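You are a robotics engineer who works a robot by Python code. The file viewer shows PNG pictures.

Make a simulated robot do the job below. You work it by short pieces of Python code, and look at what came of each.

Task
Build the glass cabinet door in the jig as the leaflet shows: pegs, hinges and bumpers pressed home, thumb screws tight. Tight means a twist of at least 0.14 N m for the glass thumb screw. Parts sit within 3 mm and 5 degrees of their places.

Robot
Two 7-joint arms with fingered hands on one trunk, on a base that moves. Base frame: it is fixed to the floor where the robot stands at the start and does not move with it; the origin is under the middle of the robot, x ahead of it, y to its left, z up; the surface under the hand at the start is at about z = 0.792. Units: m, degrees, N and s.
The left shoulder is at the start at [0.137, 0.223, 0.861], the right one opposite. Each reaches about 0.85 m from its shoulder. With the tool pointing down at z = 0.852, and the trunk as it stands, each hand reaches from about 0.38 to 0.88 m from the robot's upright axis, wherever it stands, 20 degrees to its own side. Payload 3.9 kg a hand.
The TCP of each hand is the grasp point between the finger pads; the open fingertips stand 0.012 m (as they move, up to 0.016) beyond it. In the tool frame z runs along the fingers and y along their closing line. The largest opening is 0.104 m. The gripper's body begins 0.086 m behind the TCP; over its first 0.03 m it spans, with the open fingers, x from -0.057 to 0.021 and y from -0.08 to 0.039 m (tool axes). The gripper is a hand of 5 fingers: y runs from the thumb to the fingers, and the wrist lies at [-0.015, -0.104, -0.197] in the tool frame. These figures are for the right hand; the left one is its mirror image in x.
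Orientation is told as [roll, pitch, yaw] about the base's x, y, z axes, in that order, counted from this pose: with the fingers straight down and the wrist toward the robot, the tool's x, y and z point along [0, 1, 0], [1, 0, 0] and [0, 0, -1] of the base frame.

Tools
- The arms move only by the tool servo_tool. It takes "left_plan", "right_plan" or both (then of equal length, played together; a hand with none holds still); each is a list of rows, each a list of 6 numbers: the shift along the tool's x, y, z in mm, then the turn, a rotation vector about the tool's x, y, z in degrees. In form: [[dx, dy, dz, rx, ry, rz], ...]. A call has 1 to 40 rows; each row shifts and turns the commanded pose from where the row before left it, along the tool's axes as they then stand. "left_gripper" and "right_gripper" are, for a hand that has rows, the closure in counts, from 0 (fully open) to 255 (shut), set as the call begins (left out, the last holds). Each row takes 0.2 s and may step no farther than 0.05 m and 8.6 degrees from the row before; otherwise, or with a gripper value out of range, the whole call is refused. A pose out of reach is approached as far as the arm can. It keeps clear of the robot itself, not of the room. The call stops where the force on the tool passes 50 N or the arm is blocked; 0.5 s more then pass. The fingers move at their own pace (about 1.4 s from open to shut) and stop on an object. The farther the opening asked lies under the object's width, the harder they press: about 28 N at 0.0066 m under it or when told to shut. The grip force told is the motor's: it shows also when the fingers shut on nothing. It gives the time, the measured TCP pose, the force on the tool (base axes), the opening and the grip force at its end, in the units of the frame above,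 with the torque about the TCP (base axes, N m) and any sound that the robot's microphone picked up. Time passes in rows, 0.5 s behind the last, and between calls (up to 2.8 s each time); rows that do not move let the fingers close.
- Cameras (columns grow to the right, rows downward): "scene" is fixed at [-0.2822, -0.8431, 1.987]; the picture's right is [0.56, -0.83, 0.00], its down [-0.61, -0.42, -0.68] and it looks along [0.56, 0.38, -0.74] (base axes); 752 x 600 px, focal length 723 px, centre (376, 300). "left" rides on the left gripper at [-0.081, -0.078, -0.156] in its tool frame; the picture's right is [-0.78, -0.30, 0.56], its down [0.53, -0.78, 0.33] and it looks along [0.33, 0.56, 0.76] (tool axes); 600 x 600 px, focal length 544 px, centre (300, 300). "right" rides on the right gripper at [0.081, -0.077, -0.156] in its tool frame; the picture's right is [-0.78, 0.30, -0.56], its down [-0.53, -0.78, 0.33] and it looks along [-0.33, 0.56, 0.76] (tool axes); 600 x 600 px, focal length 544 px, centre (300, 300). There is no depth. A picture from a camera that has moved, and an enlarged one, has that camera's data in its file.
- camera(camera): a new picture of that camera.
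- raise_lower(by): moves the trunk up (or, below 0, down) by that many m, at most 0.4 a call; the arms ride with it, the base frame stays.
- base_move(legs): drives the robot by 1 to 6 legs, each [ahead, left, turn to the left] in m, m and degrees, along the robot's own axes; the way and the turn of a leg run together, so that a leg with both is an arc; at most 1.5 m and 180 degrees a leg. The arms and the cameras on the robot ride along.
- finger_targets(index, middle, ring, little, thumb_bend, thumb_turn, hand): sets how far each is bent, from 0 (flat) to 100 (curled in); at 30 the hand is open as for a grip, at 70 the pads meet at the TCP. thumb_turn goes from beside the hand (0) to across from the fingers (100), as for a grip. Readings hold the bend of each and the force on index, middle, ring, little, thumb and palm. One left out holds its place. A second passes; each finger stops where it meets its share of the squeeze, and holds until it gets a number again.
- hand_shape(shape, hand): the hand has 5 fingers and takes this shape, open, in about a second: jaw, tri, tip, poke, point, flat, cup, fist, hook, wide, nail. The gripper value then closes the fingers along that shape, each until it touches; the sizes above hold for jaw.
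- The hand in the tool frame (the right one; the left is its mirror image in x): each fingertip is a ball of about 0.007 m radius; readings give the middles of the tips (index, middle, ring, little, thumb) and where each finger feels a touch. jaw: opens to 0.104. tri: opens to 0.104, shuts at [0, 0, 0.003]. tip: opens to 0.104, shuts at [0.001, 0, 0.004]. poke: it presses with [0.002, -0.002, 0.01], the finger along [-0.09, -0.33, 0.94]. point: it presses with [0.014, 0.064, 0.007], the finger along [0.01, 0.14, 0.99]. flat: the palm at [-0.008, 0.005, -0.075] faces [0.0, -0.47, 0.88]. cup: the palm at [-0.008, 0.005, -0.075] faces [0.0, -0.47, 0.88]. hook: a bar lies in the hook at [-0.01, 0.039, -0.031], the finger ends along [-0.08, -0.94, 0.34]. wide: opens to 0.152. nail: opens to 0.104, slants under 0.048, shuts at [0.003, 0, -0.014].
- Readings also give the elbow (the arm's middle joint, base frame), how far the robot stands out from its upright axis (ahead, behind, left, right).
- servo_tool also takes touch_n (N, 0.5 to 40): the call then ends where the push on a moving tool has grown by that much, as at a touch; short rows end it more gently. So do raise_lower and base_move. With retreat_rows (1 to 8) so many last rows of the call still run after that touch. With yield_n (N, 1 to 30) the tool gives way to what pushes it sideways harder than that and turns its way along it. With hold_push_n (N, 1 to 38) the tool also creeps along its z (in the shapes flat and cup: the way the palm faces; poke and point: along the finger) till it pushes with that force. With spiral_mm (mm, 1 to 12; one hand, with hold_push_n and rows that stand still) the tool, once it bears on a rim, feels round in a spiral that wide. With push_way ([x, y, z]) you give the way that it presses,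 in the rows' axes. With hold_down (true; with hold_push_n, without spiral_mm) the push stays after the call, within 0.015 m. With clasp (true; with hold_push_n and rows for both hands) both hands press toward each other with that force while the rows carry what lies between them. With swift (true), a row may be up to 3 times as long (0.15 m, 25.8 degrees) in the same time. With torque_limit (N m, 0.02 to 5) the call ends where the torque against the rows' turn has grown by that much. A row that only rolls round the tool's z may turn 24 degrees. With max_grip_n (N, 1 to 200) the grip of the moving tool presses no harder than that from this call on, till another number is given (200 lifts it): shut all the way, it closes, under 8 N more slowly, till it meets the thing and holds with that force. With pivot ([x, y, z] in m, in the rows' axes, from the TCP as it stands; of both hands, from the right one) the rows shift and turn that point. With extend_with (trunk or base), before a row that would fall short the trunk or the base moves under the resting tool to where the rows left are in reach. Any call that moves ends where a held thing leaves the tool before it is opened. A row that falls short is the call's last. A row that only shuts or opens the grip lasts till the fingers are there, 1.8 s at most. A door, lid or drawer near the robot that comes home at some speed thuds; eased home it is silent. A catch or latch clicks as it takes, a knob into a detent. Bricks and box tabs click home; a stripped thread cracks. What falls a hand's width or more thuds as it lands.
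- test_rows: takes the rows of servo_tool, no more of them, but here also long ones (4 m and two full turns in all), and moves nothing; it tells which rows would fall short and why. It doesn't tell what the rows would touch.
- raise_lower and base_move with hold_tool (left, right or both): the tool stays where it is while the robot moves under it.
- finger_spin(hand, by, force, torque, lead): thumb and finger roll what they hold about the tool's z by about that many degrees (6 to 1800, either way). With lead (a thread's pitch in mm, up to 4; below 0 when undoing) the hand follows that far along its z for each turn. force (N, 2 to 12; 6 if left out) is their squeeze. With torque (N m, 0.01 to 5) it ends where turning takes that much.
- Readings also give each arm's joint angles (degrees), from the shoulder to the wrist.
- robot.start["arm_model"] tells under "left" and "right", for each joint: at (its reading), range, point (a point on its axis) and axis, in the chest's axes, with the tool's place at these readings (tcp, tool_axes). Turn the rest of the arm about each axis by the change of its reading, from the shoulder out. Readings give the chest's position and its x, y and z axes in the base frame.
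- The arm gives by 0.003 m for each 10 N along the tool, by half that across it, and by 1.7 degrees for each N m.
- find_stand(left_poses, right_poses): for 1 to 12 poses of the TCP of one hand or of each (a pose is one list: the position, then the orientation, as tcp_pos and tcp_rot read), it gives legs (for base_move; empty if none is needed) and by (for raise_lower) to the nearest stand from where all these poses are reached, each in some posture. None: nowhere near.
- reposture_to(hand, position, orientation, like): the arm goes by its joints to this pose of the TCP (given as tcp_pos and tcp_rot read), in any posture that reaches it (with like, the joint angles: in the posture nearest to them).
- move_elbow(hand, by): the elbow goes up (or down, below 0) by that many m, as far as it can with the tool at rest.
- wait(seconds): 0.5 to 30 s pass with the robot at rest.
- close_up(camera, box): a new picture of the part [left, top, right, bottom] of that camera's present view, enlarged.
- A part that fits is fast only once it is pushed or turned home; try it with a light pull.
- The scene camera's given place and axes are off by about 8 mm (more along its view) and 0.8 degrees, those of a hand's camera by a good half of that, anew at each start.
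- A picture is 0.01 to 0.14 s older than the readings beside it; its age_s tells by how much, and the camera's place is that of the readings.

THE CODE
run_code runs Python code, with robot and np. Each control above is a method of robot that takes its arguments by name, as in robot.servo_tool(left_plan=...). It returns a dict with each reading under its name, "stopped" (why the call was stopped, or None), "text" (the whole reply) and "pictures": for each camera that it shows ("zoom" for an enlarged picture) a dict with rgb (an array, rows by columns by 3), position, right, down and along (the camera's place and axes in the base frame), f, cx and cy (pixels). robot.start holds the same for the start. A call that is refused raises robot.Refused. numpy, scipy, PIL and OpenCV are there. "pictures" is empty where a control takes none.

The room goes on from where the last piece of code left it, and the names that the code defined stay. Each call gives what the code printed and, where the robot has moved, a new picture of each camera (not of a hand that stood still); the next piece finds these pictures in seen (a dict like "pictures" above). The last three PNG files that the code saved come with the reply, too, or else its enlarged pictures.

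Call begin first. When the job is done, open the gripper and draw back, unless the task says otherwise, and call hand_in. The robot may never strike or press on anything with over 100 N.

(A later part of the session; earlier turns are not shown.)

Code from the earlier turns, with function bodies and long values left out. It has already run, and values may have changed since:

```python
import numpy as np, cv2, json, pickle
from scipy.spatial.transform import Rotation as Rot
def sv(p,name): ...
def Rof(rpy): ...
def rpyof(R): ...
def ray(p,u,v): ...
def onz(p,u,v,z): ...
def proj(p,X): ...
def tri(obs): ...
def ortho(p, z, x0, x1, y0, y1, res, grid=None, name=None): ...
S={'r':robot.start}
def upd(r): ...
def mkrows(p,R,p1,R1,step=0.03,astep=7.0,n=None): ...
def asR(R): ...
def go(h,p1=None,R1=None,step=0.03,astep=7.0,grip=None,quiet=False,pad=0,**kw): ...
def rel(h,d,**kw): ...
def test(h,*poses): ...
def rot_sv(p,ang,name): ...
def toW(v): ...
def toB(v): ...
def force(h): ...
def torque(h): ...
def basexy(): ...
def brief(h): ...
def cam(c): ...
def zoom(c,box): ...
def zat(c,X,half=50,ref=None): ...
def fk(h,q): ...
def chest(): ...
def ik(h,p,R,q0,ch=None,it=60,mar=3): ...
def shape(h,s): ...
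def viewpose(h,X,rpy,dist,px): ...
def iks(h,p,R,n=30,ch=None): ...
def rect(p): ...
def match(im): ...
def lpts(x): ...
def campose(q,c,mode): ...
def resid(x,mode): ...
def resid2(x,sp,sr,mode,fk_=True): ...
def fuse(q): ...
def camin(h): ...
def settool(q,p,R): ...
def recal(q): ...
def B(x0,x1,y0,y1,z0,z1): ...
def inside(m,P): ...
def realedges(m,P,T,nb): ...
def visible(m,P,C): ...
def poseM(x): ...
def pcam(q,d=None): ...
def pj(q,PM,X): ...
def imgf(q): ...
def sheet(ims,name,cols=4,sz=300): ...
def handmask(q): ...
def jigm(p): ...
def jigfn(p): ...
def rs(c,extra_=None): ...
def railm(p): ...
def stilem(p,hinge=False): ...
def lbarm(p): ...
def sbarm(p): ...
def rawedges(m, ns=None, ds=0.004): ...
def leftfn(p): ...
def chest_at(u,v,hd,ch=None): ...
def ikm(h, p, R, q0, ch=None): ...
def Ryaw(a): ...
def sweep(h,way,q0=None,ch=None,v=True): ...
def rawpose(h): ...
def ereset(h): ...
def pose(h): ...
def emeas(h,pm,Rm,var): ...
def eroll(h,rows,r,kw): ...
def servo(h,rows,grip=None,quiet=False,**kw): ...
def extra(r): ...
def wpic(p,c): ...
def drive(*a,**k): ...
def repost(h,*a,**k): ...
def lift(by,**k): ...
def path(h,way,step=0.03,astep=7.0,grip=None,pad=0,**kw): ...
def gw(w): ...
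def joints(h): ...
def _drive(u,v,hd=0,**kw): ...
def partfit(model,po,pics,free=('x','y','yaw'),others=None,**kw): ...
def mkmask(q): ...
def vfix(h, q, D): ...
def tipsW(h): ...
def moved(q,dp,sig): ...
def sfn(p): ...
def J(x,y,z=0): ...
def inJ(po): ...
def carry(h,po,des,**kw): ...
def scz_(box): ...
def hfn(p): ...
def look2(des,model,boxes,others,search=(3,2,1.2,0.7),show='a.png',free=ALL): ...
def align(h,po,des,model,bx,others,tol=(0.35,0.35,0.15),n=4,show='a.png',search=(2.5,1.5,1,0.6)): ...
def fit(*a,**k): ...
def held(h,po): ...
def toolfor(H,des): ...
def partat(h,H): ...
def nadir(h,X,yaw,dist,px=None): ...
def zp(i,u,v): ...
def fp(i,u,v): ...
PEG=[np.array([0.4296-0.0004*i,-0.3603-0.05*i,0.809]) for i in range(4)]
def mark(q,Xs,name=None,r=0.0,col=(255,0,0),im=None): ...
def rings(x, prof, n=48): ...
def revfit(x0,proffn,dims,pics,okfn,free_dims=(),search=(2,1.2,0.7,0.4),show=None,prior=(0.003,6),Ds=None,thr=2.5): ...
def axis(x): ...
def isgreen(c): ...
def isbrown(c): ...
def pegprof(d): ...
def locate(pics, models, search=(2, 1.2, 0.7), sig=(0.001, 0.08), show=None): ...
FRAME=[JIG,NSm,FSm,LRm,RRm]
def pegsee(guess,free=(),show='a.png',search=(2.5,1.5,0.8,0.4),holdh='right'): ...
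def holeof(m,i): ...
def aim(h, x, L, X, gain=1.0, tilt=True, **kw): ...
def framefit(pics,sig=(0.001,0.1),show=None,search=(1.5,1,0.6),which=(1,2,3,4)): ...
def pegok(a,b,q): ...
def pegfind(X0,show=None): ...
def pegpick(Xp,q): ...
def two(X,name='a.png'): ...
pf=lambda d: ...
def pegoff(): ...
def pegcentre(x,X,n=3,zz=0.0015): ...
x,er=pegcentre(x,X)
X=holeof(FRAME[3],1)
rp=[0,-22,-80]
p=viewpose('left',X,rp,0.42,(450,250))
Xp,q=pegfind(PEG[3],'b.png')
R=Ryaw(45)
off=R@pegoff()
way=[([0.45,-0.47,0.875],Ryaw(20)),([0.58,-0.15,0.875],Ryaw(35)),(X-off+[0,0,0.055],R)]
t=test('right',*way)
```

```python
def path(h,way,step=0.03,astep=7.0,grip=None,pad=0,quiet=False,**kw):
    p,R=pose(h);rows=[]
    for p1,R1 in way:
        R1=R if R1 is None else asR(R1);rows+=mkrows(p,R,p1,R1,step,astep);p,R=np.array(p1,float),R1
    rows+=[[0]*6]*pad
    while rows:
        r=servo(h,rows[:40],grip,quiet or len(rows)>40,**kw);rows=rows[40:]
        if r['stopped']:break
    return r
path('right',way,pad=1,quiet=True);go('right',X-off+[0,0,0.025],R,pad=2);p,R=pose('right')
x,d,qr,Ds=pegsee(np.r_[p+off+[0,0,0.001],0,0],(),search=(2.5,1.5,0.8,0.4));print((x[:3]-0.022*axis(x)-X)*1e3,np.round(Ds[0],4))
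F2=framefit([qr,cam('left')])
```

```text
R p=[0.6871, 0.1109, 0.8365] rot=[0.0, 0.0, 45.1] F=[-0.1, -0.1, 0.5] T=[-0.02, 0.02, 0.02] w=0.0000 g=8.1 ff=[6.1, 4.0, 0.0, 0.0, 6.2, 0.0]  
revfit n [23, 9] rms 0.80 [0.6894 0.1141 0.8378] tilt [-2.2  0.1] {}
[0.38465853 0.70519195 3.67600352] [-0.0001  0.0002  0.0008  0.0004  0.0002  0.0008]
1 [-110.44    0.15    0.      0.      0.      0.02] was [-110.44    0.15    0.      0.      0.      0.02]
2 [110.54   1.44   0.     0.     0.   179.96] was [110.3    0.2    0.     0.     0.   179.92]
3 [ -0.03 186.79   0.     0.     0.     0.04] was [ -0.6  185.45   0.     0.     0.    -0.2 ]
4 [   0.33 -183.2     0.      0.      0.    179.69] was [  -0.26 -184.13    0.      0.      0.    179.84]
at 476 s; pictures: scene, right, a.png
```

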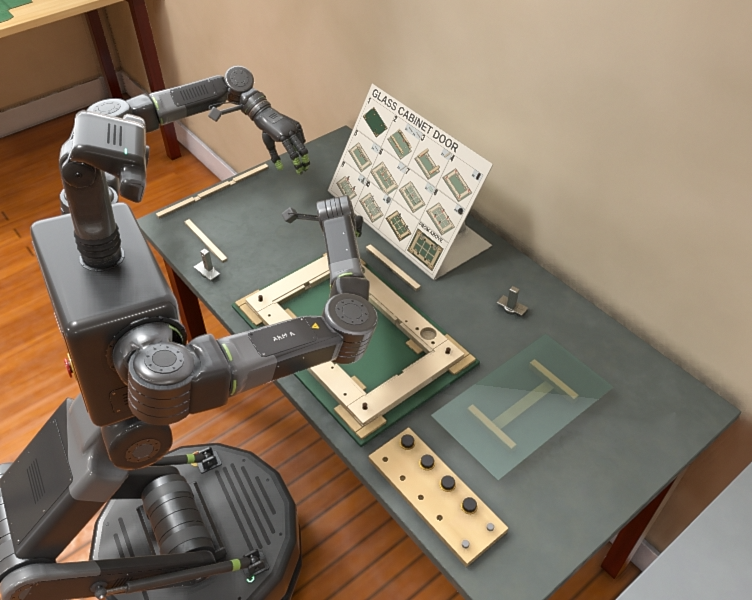

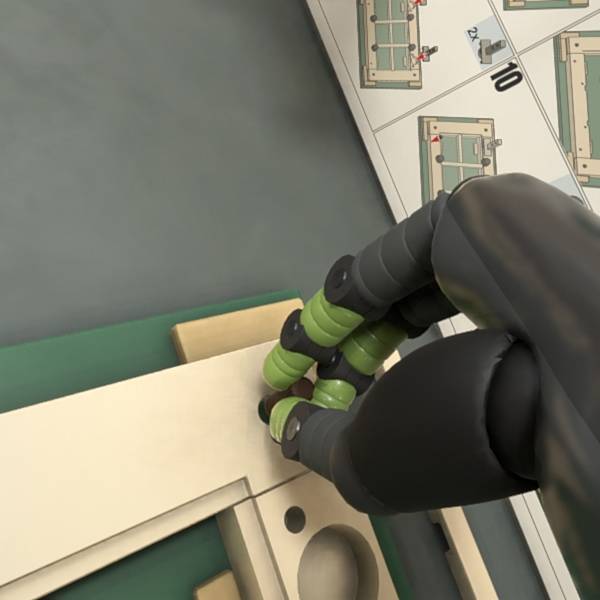

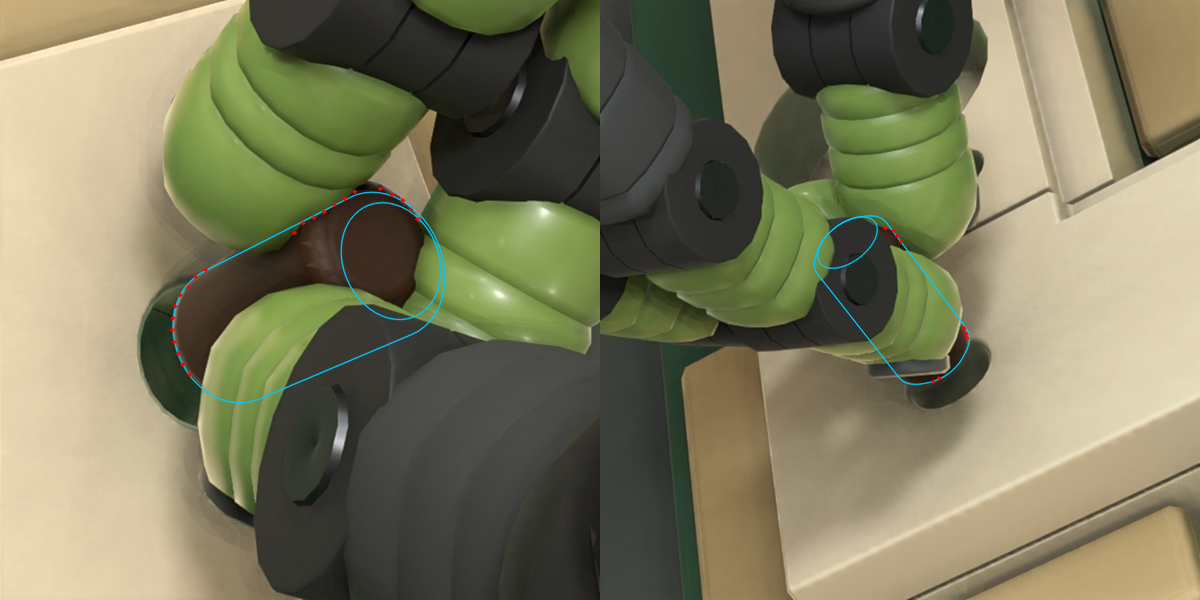

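```python
FRAME[2]=F2[2];FRAME[3]=F2[3];FRAME[4]=F2[4];X=holeof(FRAME[3],1)
x,d,qr,Ds=pegsee(x,(),search=(2,1.5,0.8,0.4),show=None);print((x[:3]-0.022*axis(x)-X)*1e3)
x,er=pegcentre(x,X)
if np.hypot(*er[:2])<0.8:
    z0=rawpose('right')[0][2]
    for i in range(5):
        rel('right',[0,0,-0.0018],pad=1)
        if force('right')[2]>2.5:break
    print(z0-rawpose('right')[0][2]);two(X+[0,0,0.006],'b.png')
```

```text
revfit n [21, 9] rms 0.82 [0.6896 0.1152 0.8371] tilt [-2.5 -0.8] {}
[ 0.3526621  -0.07545282  3.02113157]
revfit n [23, 13] rms 0.69 [0.6886 0.115  0.8357] tilt [-2.6 -0.6] {}
[-0.70057954 -0.22605177  1.67079516]
revfit n [24, 11] rms 0.72 [0.6893 0.115  0.8354] tilt [-2.7 -0.2] {}
[-0.0957421  -0.26992206  1.36503403]
R p=[0.6871, 0.1112, 0.8328] rot=[0.1, 0.1, 45.2] F=[-0.6, 0.0, 0.9] T=[0.0, 0.02, 0.0] w=0.0000 g=7.6 ff=[6.2, 4.1, 0.1, 0.0, 6.2, 0.0]  
R p=[0.6869, 0.1113, 0.831] rot=[0.1, 0.1, 45.2] F=[0.8, 0.3, 0.1] T=[-0.04, -0.0, 0.01] w=0.0000 g=8.8 ff=[6.4, 4.7, 0.1, 0.1, 6.0, 0.0]  
R p=[0.6867, 0.1114, 0.8291] rot=[0.1, 0.1, 45.2] F=[1.0, 1.0, 0.6] T=[0.0, 0.0, -0.01] w=0.0000 g=8.8 ff=[7.5, 6.6, 0.0, 0.0, 6.6, 0.1]  
R p=[0.6867, 0.1113, 0.8275] rot=[0.1, 0.1, 45.2] F=[0.5, -0.3, 0.3] T=[0.02, -0.0, 0.0] w=0.0000 g=9.4 ff=[7.3, 6.5, 0.0, 0.1, 6.8, 0.0]  
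R p=[0.6868, 0.1113, 0.8256] rot=[0.1, 0.1, 45.2] F=[1.6, -0.5, 2.2] T=[0.01, -0.03, 0.02] w=0.0000 g=9.1 ff=[7.2, 6.9, 0.0, 0.0, 6.8, 0.0]  
0.009500000000000064
at 480 s; pictures: scene, right, a.png, b.png
```

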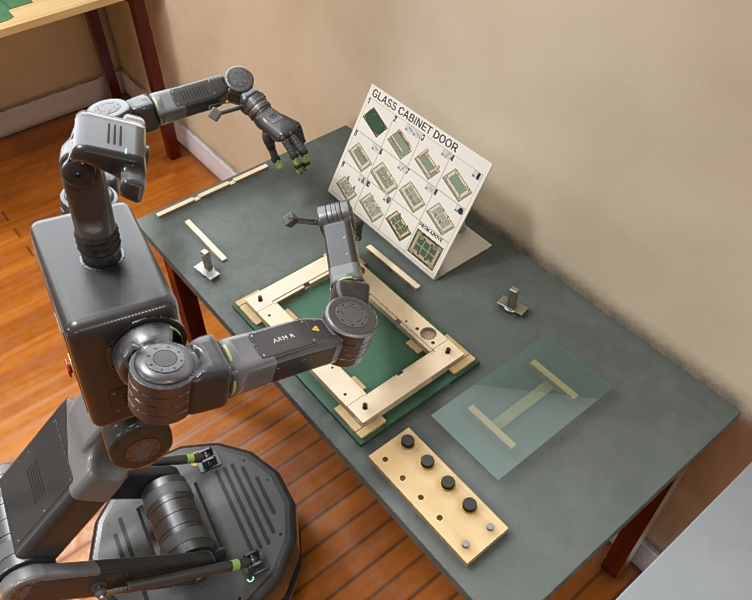

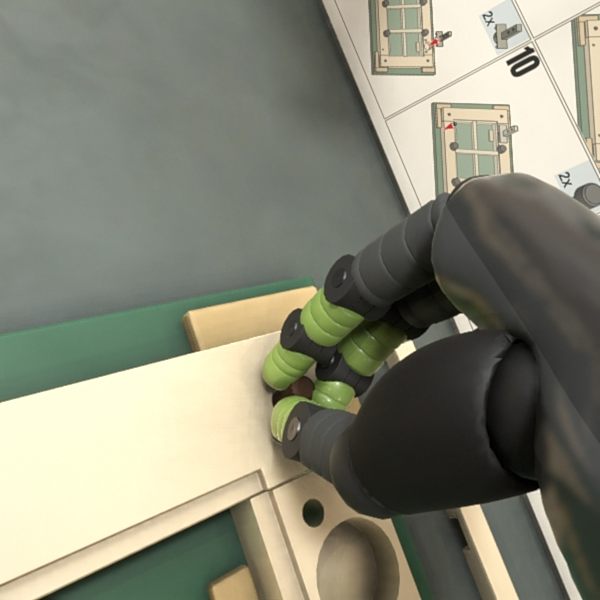

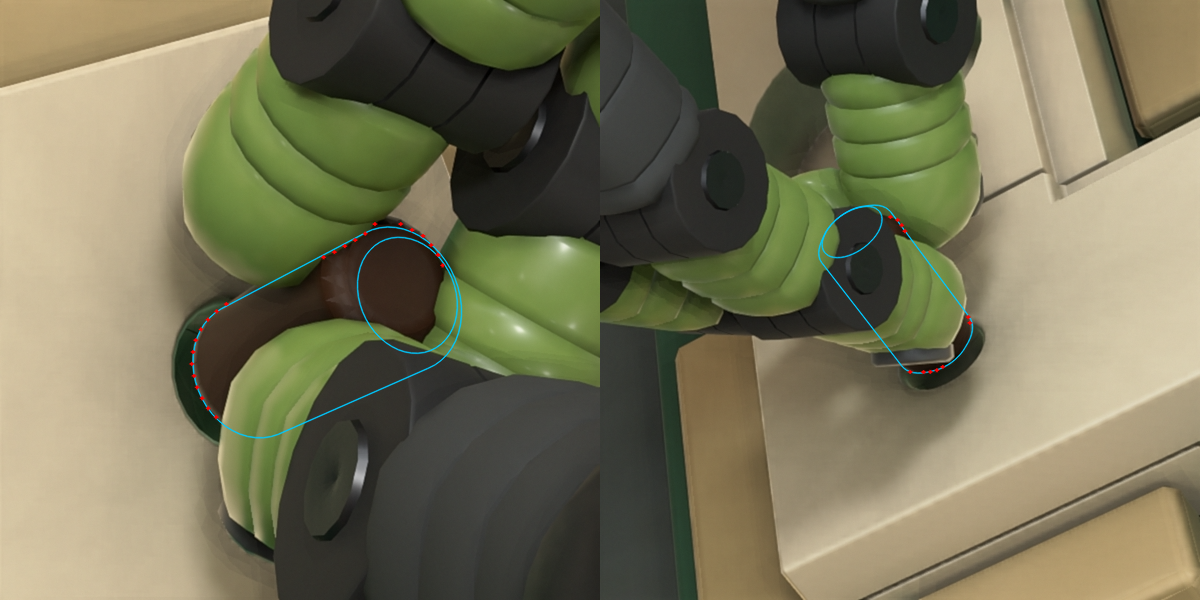

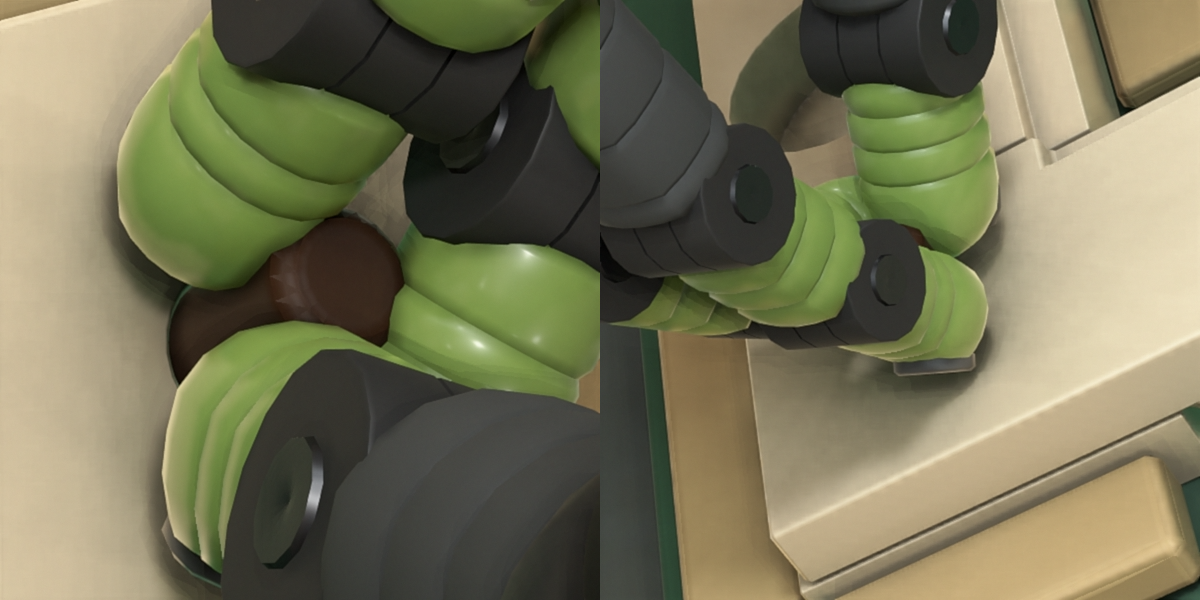

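```python
servo('right',[[0]*6]*3,gw(0.026),quiet=True);rel('right',[0,0,0.05],step=0.01,quiet=True)
shape('right','poke');print(S['right_fingertips'],S['right_bend'])
def pokeR(yaw,h='right'):
    R=Ryaw(yaw);d=R@np.array([-0.09 if h=='right' else 0.09,-0.33,0.94]);d/=np.linalg.norm(d);ax=np.cross(d,[0,0,-1])
    return Rot.from_rotvec(ax/np.linalg.norm(ax)*np.arcsin(np.linalg.norm(ax))).as_matrix()@R
R=pokeR(45);print(rpyof(R));tip=np.array(S['right_fingertips'][0])
go('right',X+[0,0,0.011+0.02]-R@tip,R,pad=2,max_grip_n=200);joints('right');print(np.round(tipsW('right'),4))
two(X+[0,0,0.015])
```

```text
R p=[0.6867, 0.111, 0.8752] rot=[0.2, 0.1, 45.2] F=[0.6, -1.0, -0.4] T=[0.02, -0.0, -0.01] w=0.0001 g=0.1 ff=[0.1, 0.0, 0.0, 0.0, 0.0, 0.0] None 
[[0.0016, 0.0058, 0.0051], [-0.0089, -0.0034, -0.0422], [-0.0234, -0.007, -0.0511], [-0.0389, -0.0089, -0.0559], [0.0107, 0.001, -0.0382]] [67.0, 90.0, 92.0, 92.0, 100.0, 94.0]
[  5.46909497 -19.26276941  44.07120505]
R p=[0.686, 0.1086, 0.8455] rot=[5.4, -19.2, 44.0] F=[0.3, -0.2, -0.1] T=[0.01, 0.01, 0.01] w=0.0001 g=0.0 ff=[0.1, 0.0, 0.0, 0.0, 0.0, 0.1]  
right [73.6, 10.4, -80.4, 84.0, 52.5, -37.7, 24.6] elbow [ 0.424 -0.286  0.987]
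[[0.6847 0.1104 0.8429]
 [0.6821 0.0856 0.8868]
 [0.6892 0.0711 0.8925]
 [0.6958 0.0585 0.8976]
 [0.6729 0.0984 0.8836]]
at 486 s; pictures: scene, right, a.png
```

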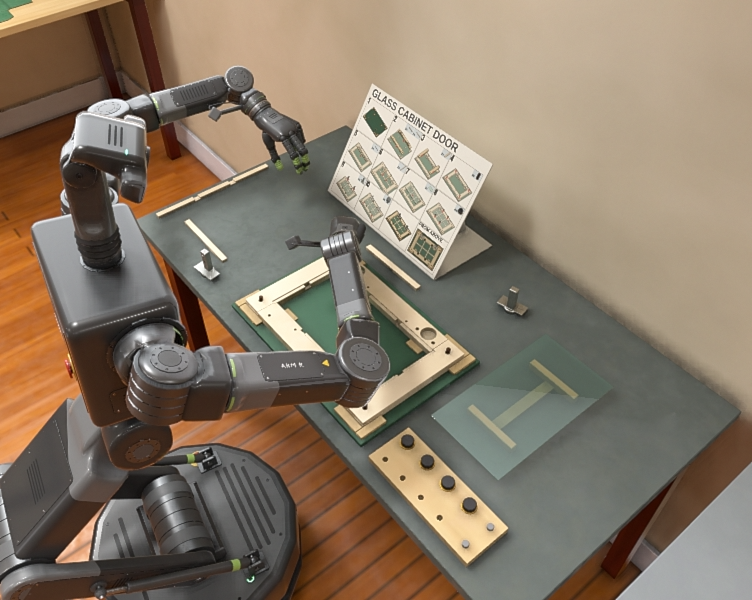

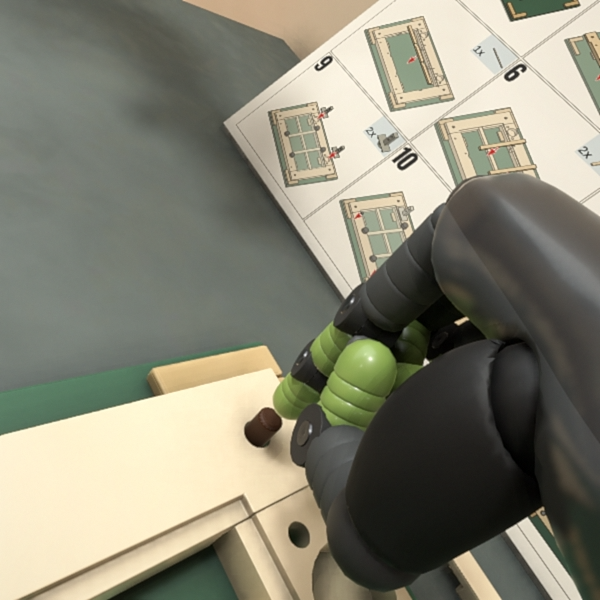

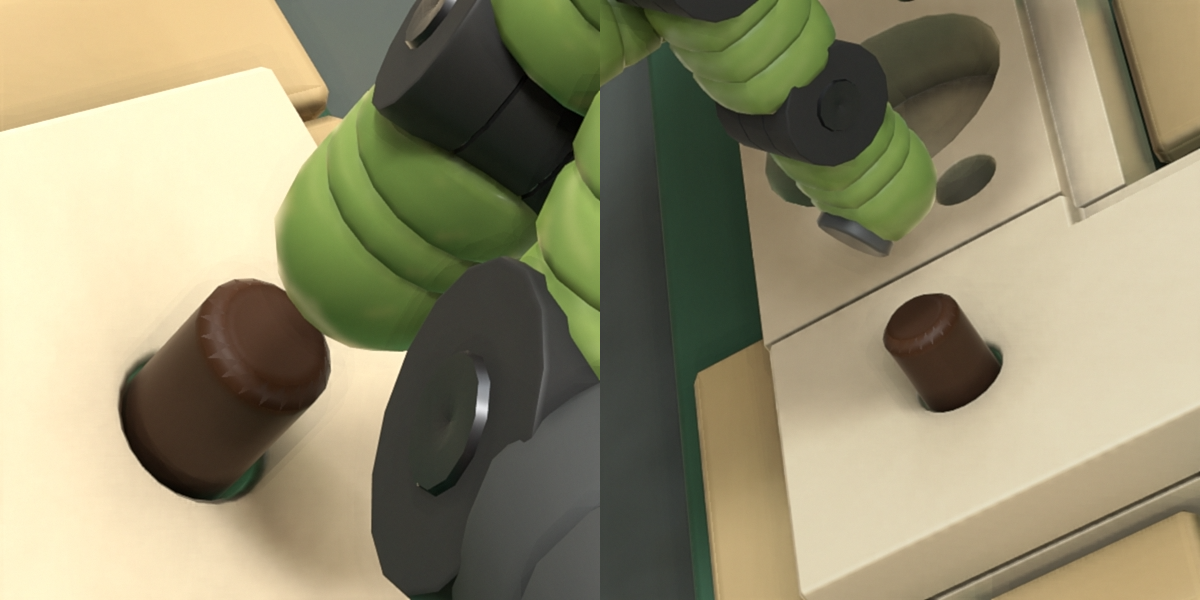

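```python
print(S['right_fingertips'][0])
PP=np.array([0.002,-0.002,0.010])
def pokecheck(X,name='a.png',zt=0.011):
    qr=cam('right');ql=cam('left');c=X+[0,0,zt];zr=zat('right',c,55,qr);zl=zat('left',c,50,ql)
    Ds=locate([qr,ql,zr,zl],FRAME);vfix('right',qr,Ds[0]);p,R=pose('right');ims=[]
    for z,D in((zr,Ds[2]),(zl,Ds[3])):
        z=dict(z);z['position'],M=pcam(z,D);z['right'],z['down'],z['along']=M.T
        im=mark(z,[p+R@PP]);im=mark(z,[p+R@np.array(S['right_fingertips'][0])],col=(255,255,0),im=im);ims.append(mark(z,[c],r=0.0037,col=(0,120,255),im=im))
    if name: sheet(ims,name,2,600)
    print('press point off',np.round((p+R@PP-X)*1e3,1))
pokecheck(X,None)
go('right',X+[0,0,0.014]-R@PP,R,step=0.005,pad=2);pokecheck(X)
```

```text
[0.0019, -0.0005, 0.0027]
press point off [-5.5 -1.2 23.9]
R p=[0.6907, 0.1109, 0.836] rot=[5.4, -19.2, 44.0] F=[-0.3, -0.1, 0.2] T=[0.03, -0.0, -0.01] w=0.0001 g=0.1 ff=[0.0, 0.0, 0.0, 0.0, 0.0, 0.0]  
press point off [ 1.7 -1.1 12.6]
at 487 s; pictures: scene, right, a.png
```

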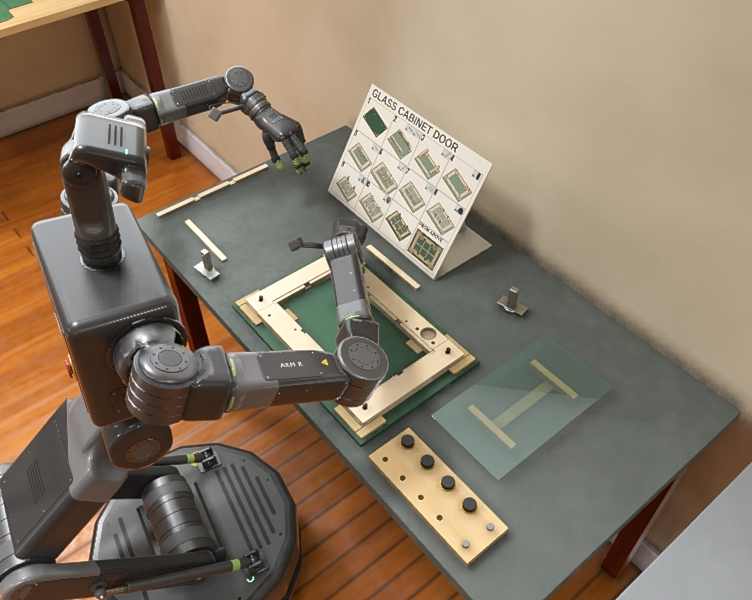

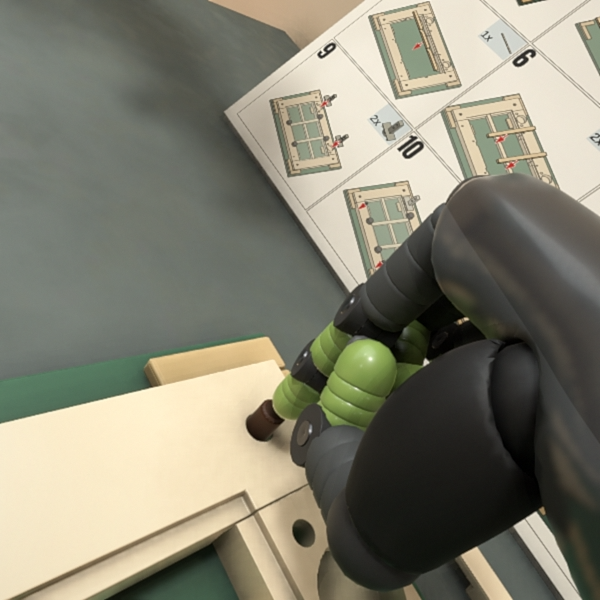

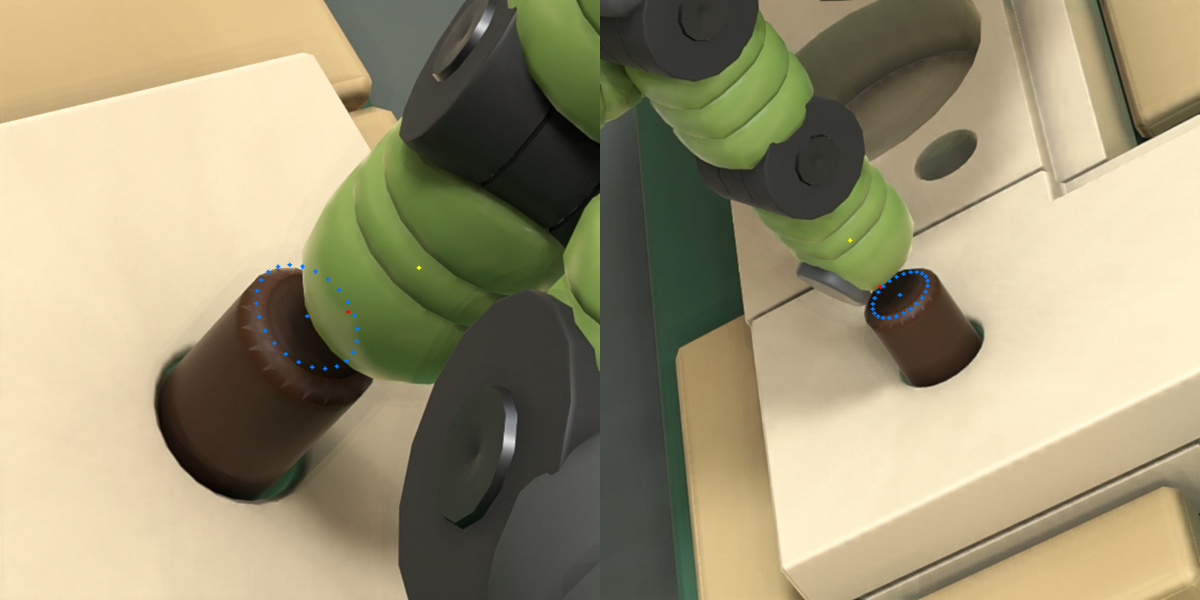

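```python
def press(h,n,dz,fmax,ref,v=True):
    log=[]
    for i in range(n):
        r=rel(h,[0,0,-dz],pad=2,quiet=True);F=force(h);zz=(rawpose(h)[0][2]-ref)*1e3;log.append((round(zz,1),np.round(F,1).tolist()))
        ex_=extra(r)
        if v: print(log[-1],S[h+'_fingertips'][0],ex_)
        if F[2]>fmax or r['stopped']:break
    return log
rel('right',[-0.0025,0.0004,0],pad=1,quiet=True)
ref=X[2]-(R@PP)[2]
press('right',12,0.0015,24,ref);two(X+[0,0,0.005])
```

```text
(np.float64(12.7), [0.7, -0.2, 0.1]) [0.0019, -0.0005, 0.0027] 
(np.float64(10.9), [0.2, 0.4, -0.2]) [0.0019, -0.0005, 0.0027] 
(np.float64(9.7), [0.7, -0.2, 0.6]) [0.0013, -0.001, 0.0033] 
(np.float64(8.7), [0.3, -0.1, 2.1]) [0.0014, 0.0019, 0.0027] 
(np.float64(8.4), [0.0, -0.1, 3.3]) [0.0013, 0.0006, 0.0041] 
(np.float64(7.8), [-0.7, -0.5, 5.1]) [0.0013, 0.0006, 0.0041] 
(np.float64(7.3), [-0.1, -0.3, 6.3]) [0.0013, 0.0006, 0.0041] 
(np.float64(6.1), [1.6, 0.1, 6.0]) [0.0013, 0.0006, 0.0041] 
(np.float64(5.9), [0.4, -0.2, 8.5]) [0.0032, -0.0022, 0.0021] 
(np.float64(5.0), [-0.7, -0.4, 8.9]) [0.0017, 0.0, 0.0027] 
(np.float64(4.1), [-2.8, -2.5, 12.0]) [0.0022, 0.003, 0.0039] 
(np.float64(3.9), [-0.3, -1.3, 13.6]) [0.0023, 0.0021, 0.0034]
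at 497 s; pictures: scene, right, a.png
```

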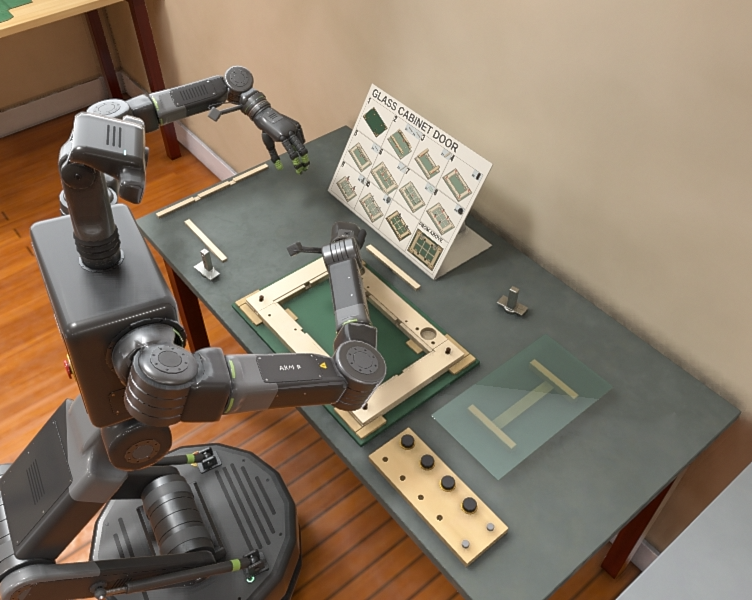

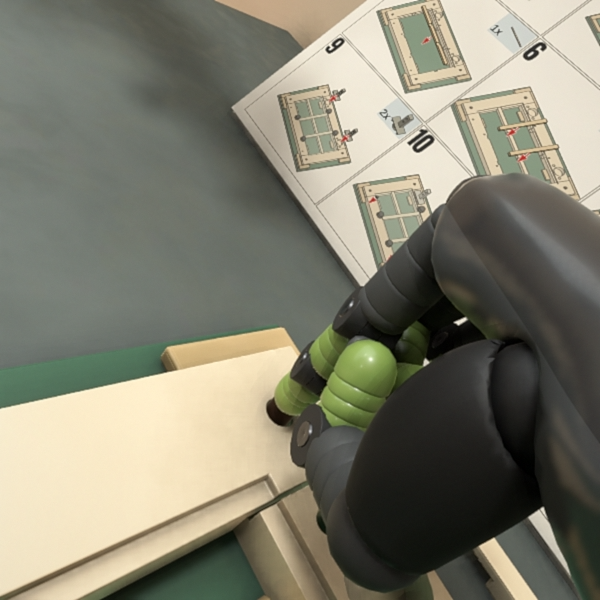

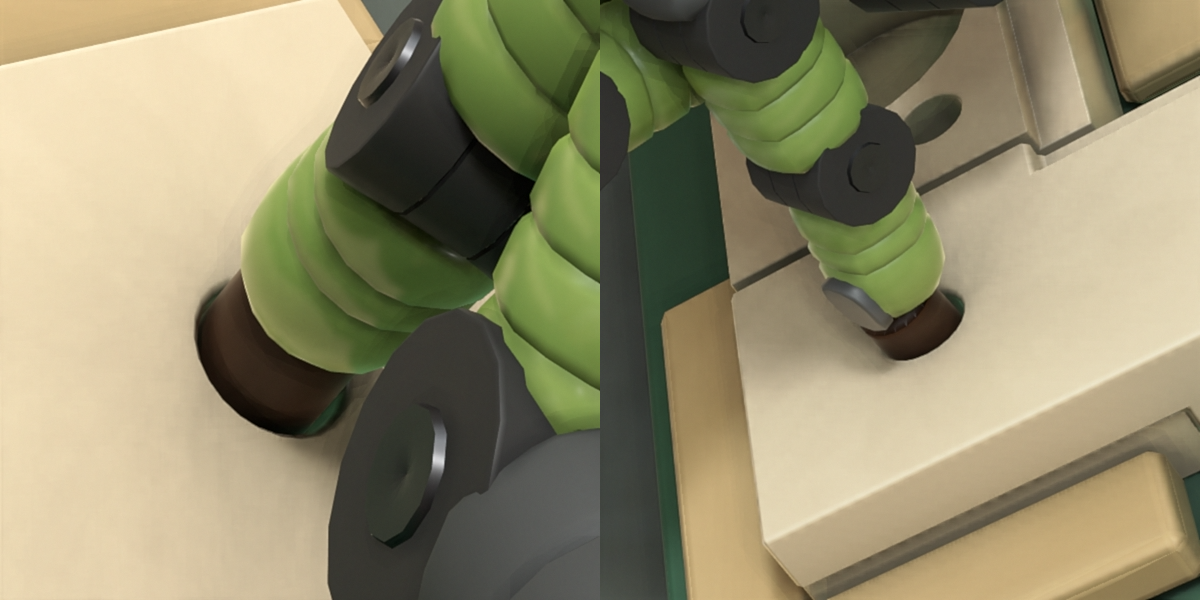

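```python
ims=[]
for k in range(2):
    press('right',3,0.0015,28,ref)
    ql=cam('left');ims.append(zat('left',X+[0,0,0.005],50,ql))
    if force('right')[2]>28:break
sheet(ims,'a.png',2,600)
```

```text
(np.float64(3.6), [-3.4, -2.1, 14.4]) [0.0018, 0.003, 0.0043] 
(np.float64(2.5), [-1.8, -1.7, 15.0]) [0.0027, 0.0042, 0.0045] 
(np.float64(2.3), [-1.9, -2.1, 16.3]) [0.0029, 0.0024, 0.0047] 
(np.float64(2.0), [-0.2, -1.8, 18.4]) [0.0029, 0.0024, 0.0047] 
(np.float64(-0.9), [-0.0, -0.6, 15.3]) [0.0029, 0.0024, 0.0047] heard: snap
(np.float64(-1.0), [-2.8, -1.0, 16.6]) [0.0029, 0.0024, 0.0047]
at 502 s; pictures: scene, right, a.png
```

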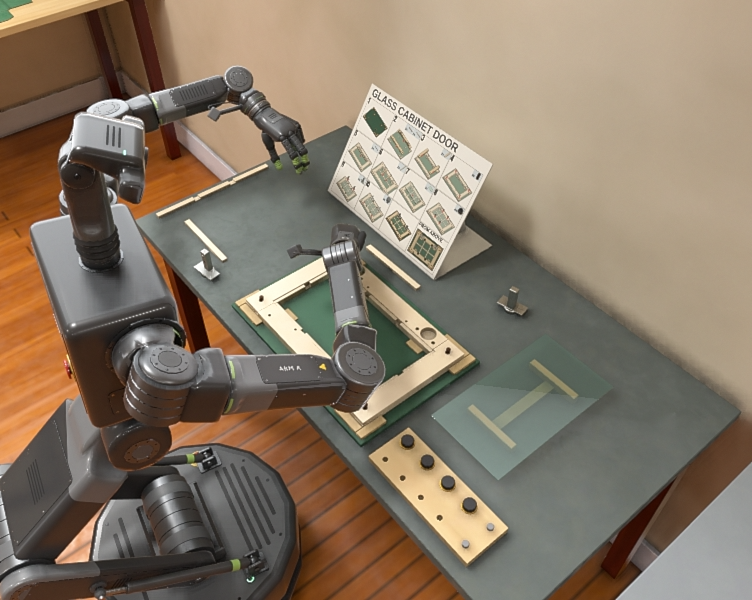

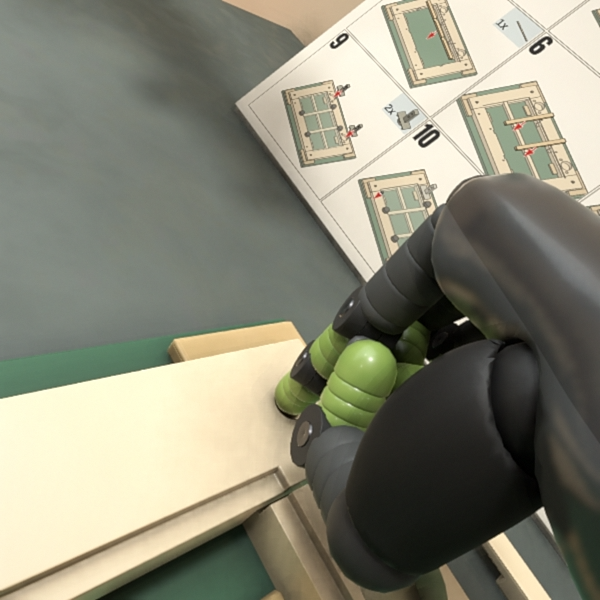

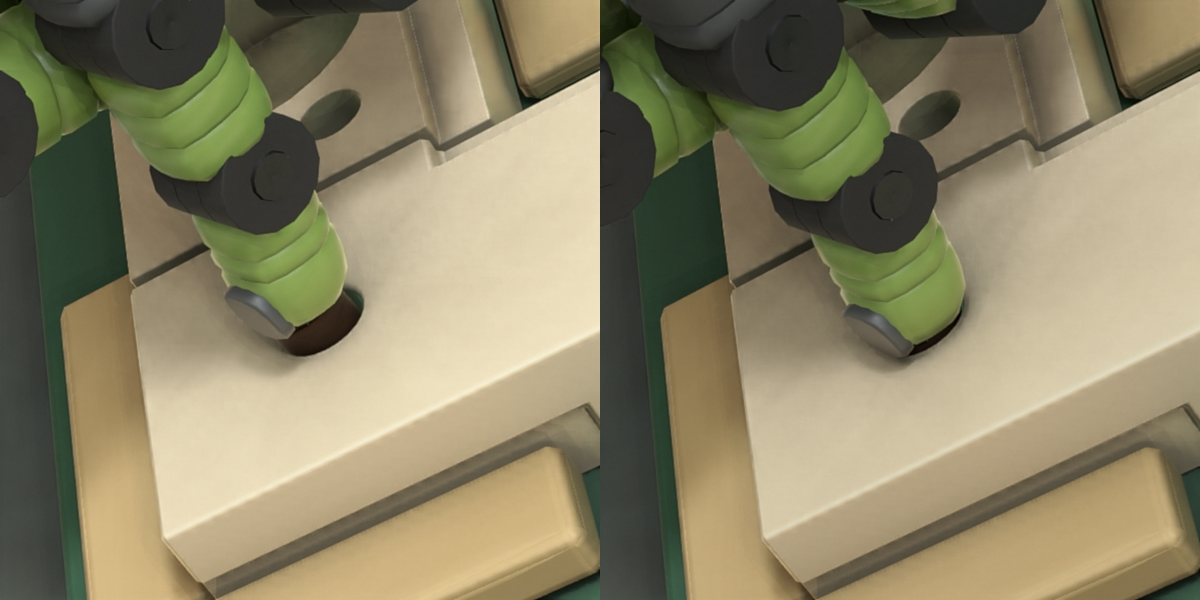

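```python
press('right',2,0.0015,24,ref)
rel('right',[0,0,0.045],step=0.006,pad=1);ereset('right');two(X)
```

```text
(np.float64(-1.3), [-1.5, -2.1, 19.7]) [0.0018, 0.0019, 0.004] 
(np.float64(-2.7), [-3.4, -2.9, 19.3]) [0.0025, 0.0028, 0.0046] 
R p=[0.6881, 0.1102, 0.852] rot=[5.3, -19.2, 44.0] F=[0.5, -0.8, -0.7] T=[-0.01, -0.02, -0.01] w=0.0001 g=0.2 ff=[0.0, 0.0, 0.1, 0.1, 0.0, 0.0]
at 506 s; pictures: scene, right, a.png
```

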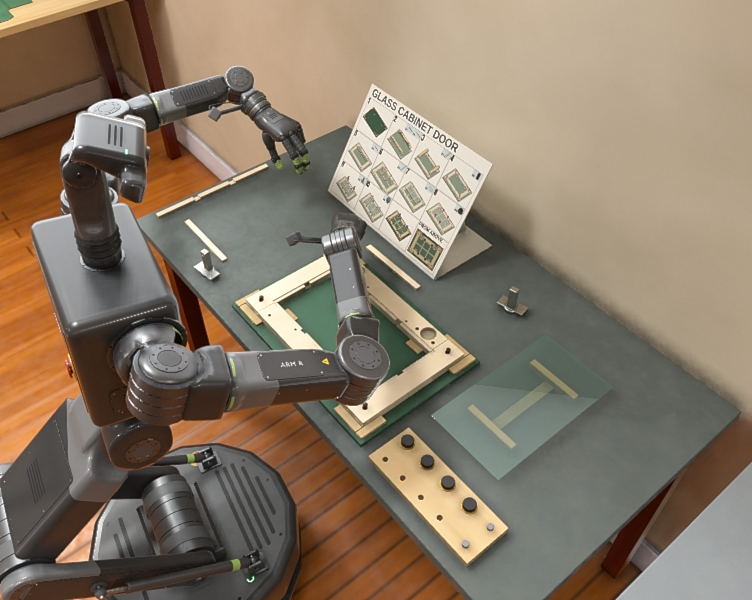

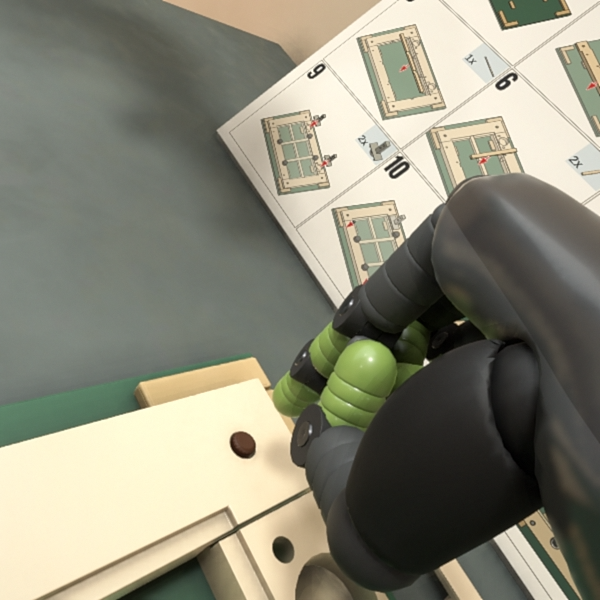

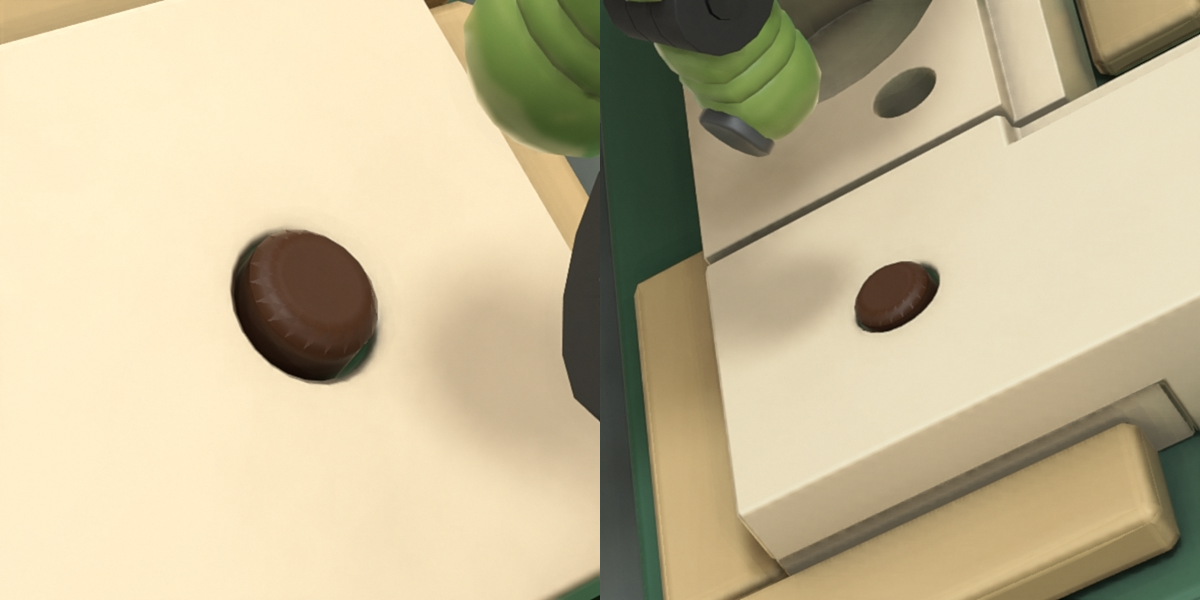

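```python
def presspeg(X,yaw,zt=0.011,name='a.png',fmax=30,lean=(0,0)):
    R=pokeR(yaw);o=R@np.array([0,-0.001,0]);o[2]=0;o=o+np.r_[lean,0]
    p,_=pose('right')
    path('right',[(np.r_[p[:2],0.875],None),(X+[0,0,0.055]-R@PP,R)],quiet=True)
    go('right',X+o+[0,0,zt+0.008]-R@PP,R,step=0.01,pad=2,quiet=True)
    for i in range(2):
        qr=cam('right');Ds=locate([qr],FRAME,search=(3,2,1.2,0.7));vfix('right',qr,Ds[0])
        print('off',np.round((pose('right')[0]+pose('right')[1]@PP-X-o)*1e3,1))
        go('right',X+o+[0,0,zt+(0.004 if i==0 else 0.0015)]-R@PP,R,step=0.003,pad=1,quiet=True)
    ims=[zat('right',X+[0,0,zt],55)];ref=X[2]-(R@PP)[2];snap=0
    for i in range(16):
        r=rel('right',[0,0,-0.002],step=0.001,pad=1,quiet=True);F=force('right');print((round((rawpose('right')[0][2]-ref)*1e3,1),np.round(F,1).tolist()),extra(r),end='; ')
        if snap or F[2]>fmax or r['stopped']:break
        if 'snap' in r['text'] or 'click' in r['text']:snap=1
    rel('right',[0,0,0.045],step=0.008,pad=1,quiet=True);ereset('right')
    ims.append(zat('right',X,55));sheet(ims,name,2,600);print()
presspeg(holeof(FRAME[3],0),45)
```

```text
off [-0.8  2.6 17.7]
off [ 0.4 -0.1 16.9]
(np.float64(9.3), [-0.3, 0.8, 0.6]) ; (np.float64(8.0), [-0.1, 0.7, 1.4]) ; (np.float64(8.9), [0.1, 0.7, 4.3]) ; (np.float64(7.1), [0.2, 0.6, 5.7]) ; (np.float64(5.9), [1.2, 0.5, 7.5]) ; (np.float64(6.6), [1.5, 0.5, 8.9]) ; (np.float64(4.2), [1.9, 2.9, 9.9]) ; (np.float64(3.1), [-1.1, 0.7, 11.0]) ; (np.float64(3.1), [0.4, 0.7, 14.5]) ; (np.float64(-0.3), [-0.2, 1.7, 13.3]) heard: snap; (np.float64(-0.8), [-1.0, -0.4, 15.8]) ;
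at 524 s; pictures: scene, right, a.png
```

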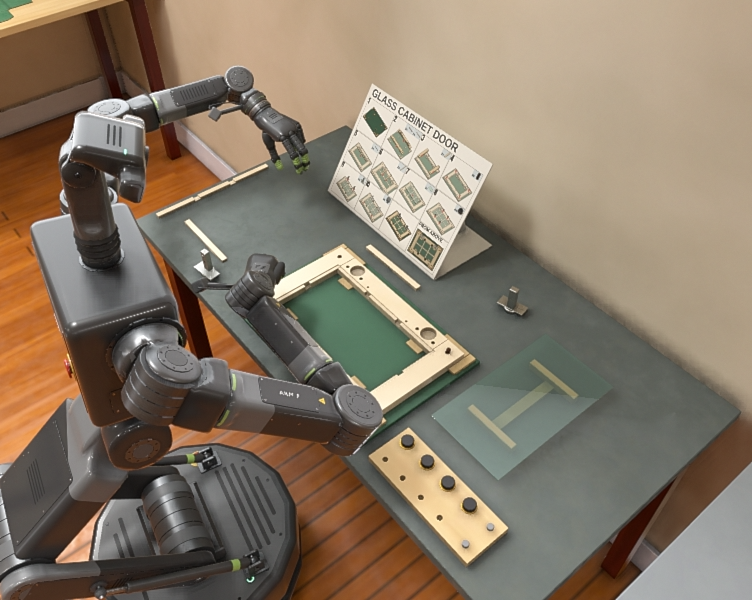

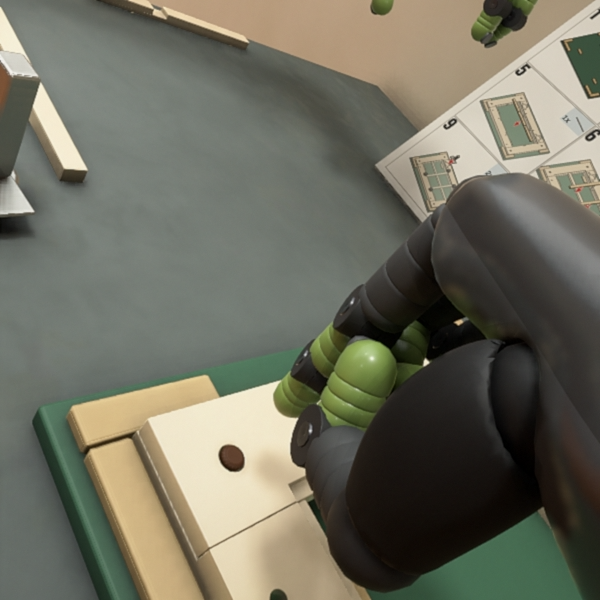

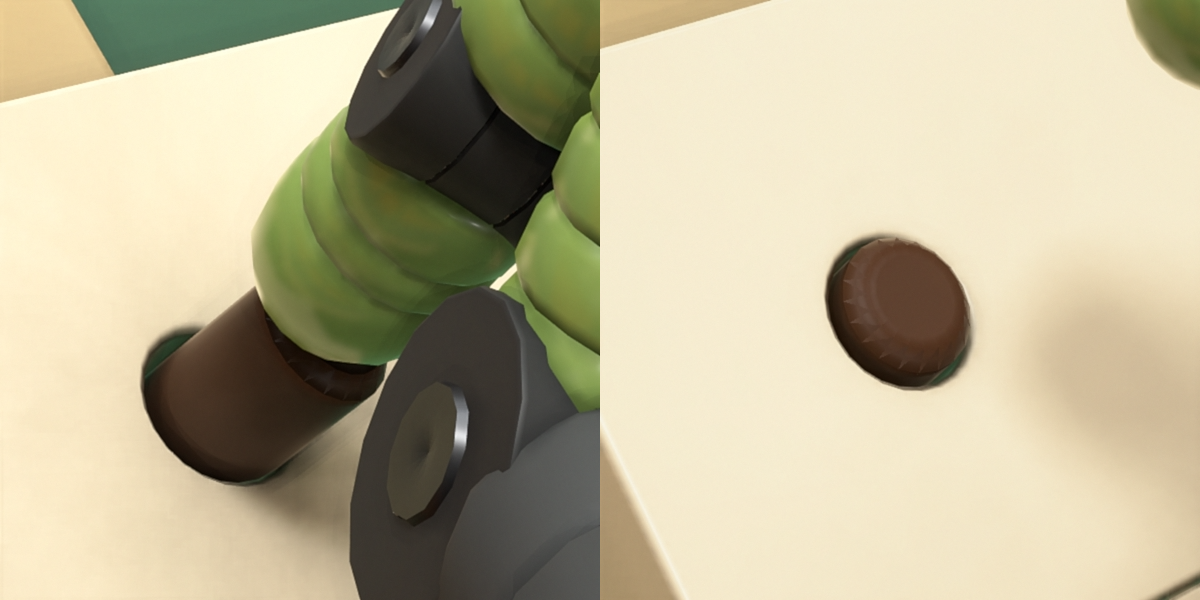

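```python
joints('right')
presspeg(holeof(FRAME[4],1),45,name='b.png');joints('right')
X=holeof(FRAME[4],0);R=pokeR(30)
rp=[0,-22,-80];go('left',viewpose('left',X,rp,0.42,(450,250)),rp,quiet=True)
path('right',[(np.r_[pose('right')[0][:2],0.875],None),(X+[0,0,0.045]-R@PP,R)],pad=1)
qr=cam('right');ql=cam('left');c=X+[0,0,0.006];zr=zat('right',c,55,qr);zl=zat('left',c,50,ql)
F2=framefit([qr,ql]);FRAME[2]=F2[2];FRAME[4]=F2[4];X=holeof(FRAME[4],0)
Ds=locate([qr,ql,zr,zl],FRAME)
pf=lambda d:[[(0.0035,0),(0.0047,0.0012),(0.0047,0.007)]]
x,d=revfit(np.r_[X+[0.001,0,0.011],0,6],pf,{},[zr,zl],lambda a,b,q:isbrown(a) and b[0]>120 and not isgreen(b),search=(2,1,0.5),prior=(0.003,8),show='a.png',Ds=Ds[2:]);print((x[:3]-X)*1e3)
```

```text
right [61.4, 18.4, -82.6, 128.9, 21.9, -64.9, 53.4] elbow [ 0.376 -0.317  0.931]
off [-0.   0.7 19.1]
off [ 0.1  0.9 16.3]
(np.float64(9.5), [-0.3, -0.2, 1.1]) ; (np.float64(10.0), [-0.1, -0.1, 1.3]) ; (np.float64(7.4), [-0.4, -0.1, 1.9]) ; (np.float64(7.2), [0.2, -0.2, 3.1]) ; (np.float64(5.4), [0.8, 0.5, 5.7]) ; (np.float64(5.8), [-0.4, 0.6, 7.7]) ; (np.float64(4.4), [-0.5, 0.1, 8.8]) ; (np.float64(3.2), [-1.1, -1.6, 12.5]) ; (np.float64(2.7), [-0.8, -0.1, 16.2]) ; (np.float64(-1.8), [-0.9, -0.7, 9.9]) heard: snap; (np.float64(-2.0), [0.9, 0.1, 12.8]) ; 
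right [65.9, 86.4, -79.6, 124.0, 119.0, -27.0, -44.4] elbow [ 0.106 -0.516  1.093]
R p=[0.6861, -0.2604, 0.8653] rot=[5.6, -19.3, 28.9] F=[-0.3, 0.0, 0.2] T=[0.01, 0.0, 0.02] w=0.0001 g=0.2 ff=[0.1, 0.0, 0.1, 0.0, 0.1, 0.0]  
1 [-110.44    0.15    0.      0.      0.      0.02] was [-110.44    0.15    0.      0.      0.      0.02]
2 [ 110.74    0.55    0.      0.      0.   -179.97] was [110.54   1.44   0.     0.     0.   179.96]
3 [ -0.03 186.79   0.     0.     0.     0.04] was [ -0.03 186.79   0.     0.     0.     0.04]
4 [   0.41 -183.37    0.      0.      0.    179.67] was [   0.33 -183.2     0.      0.      0.    179.69]
revfit n [25, 24] rms 0.75 [ 0.6881 -0.2589  0.8235] tilt [ 9.6 10. ] {}
[ 1.45183773 -2.33855115 11.39987271]
at 550 s; pictures: scene, right, left, b.png, a.png
```

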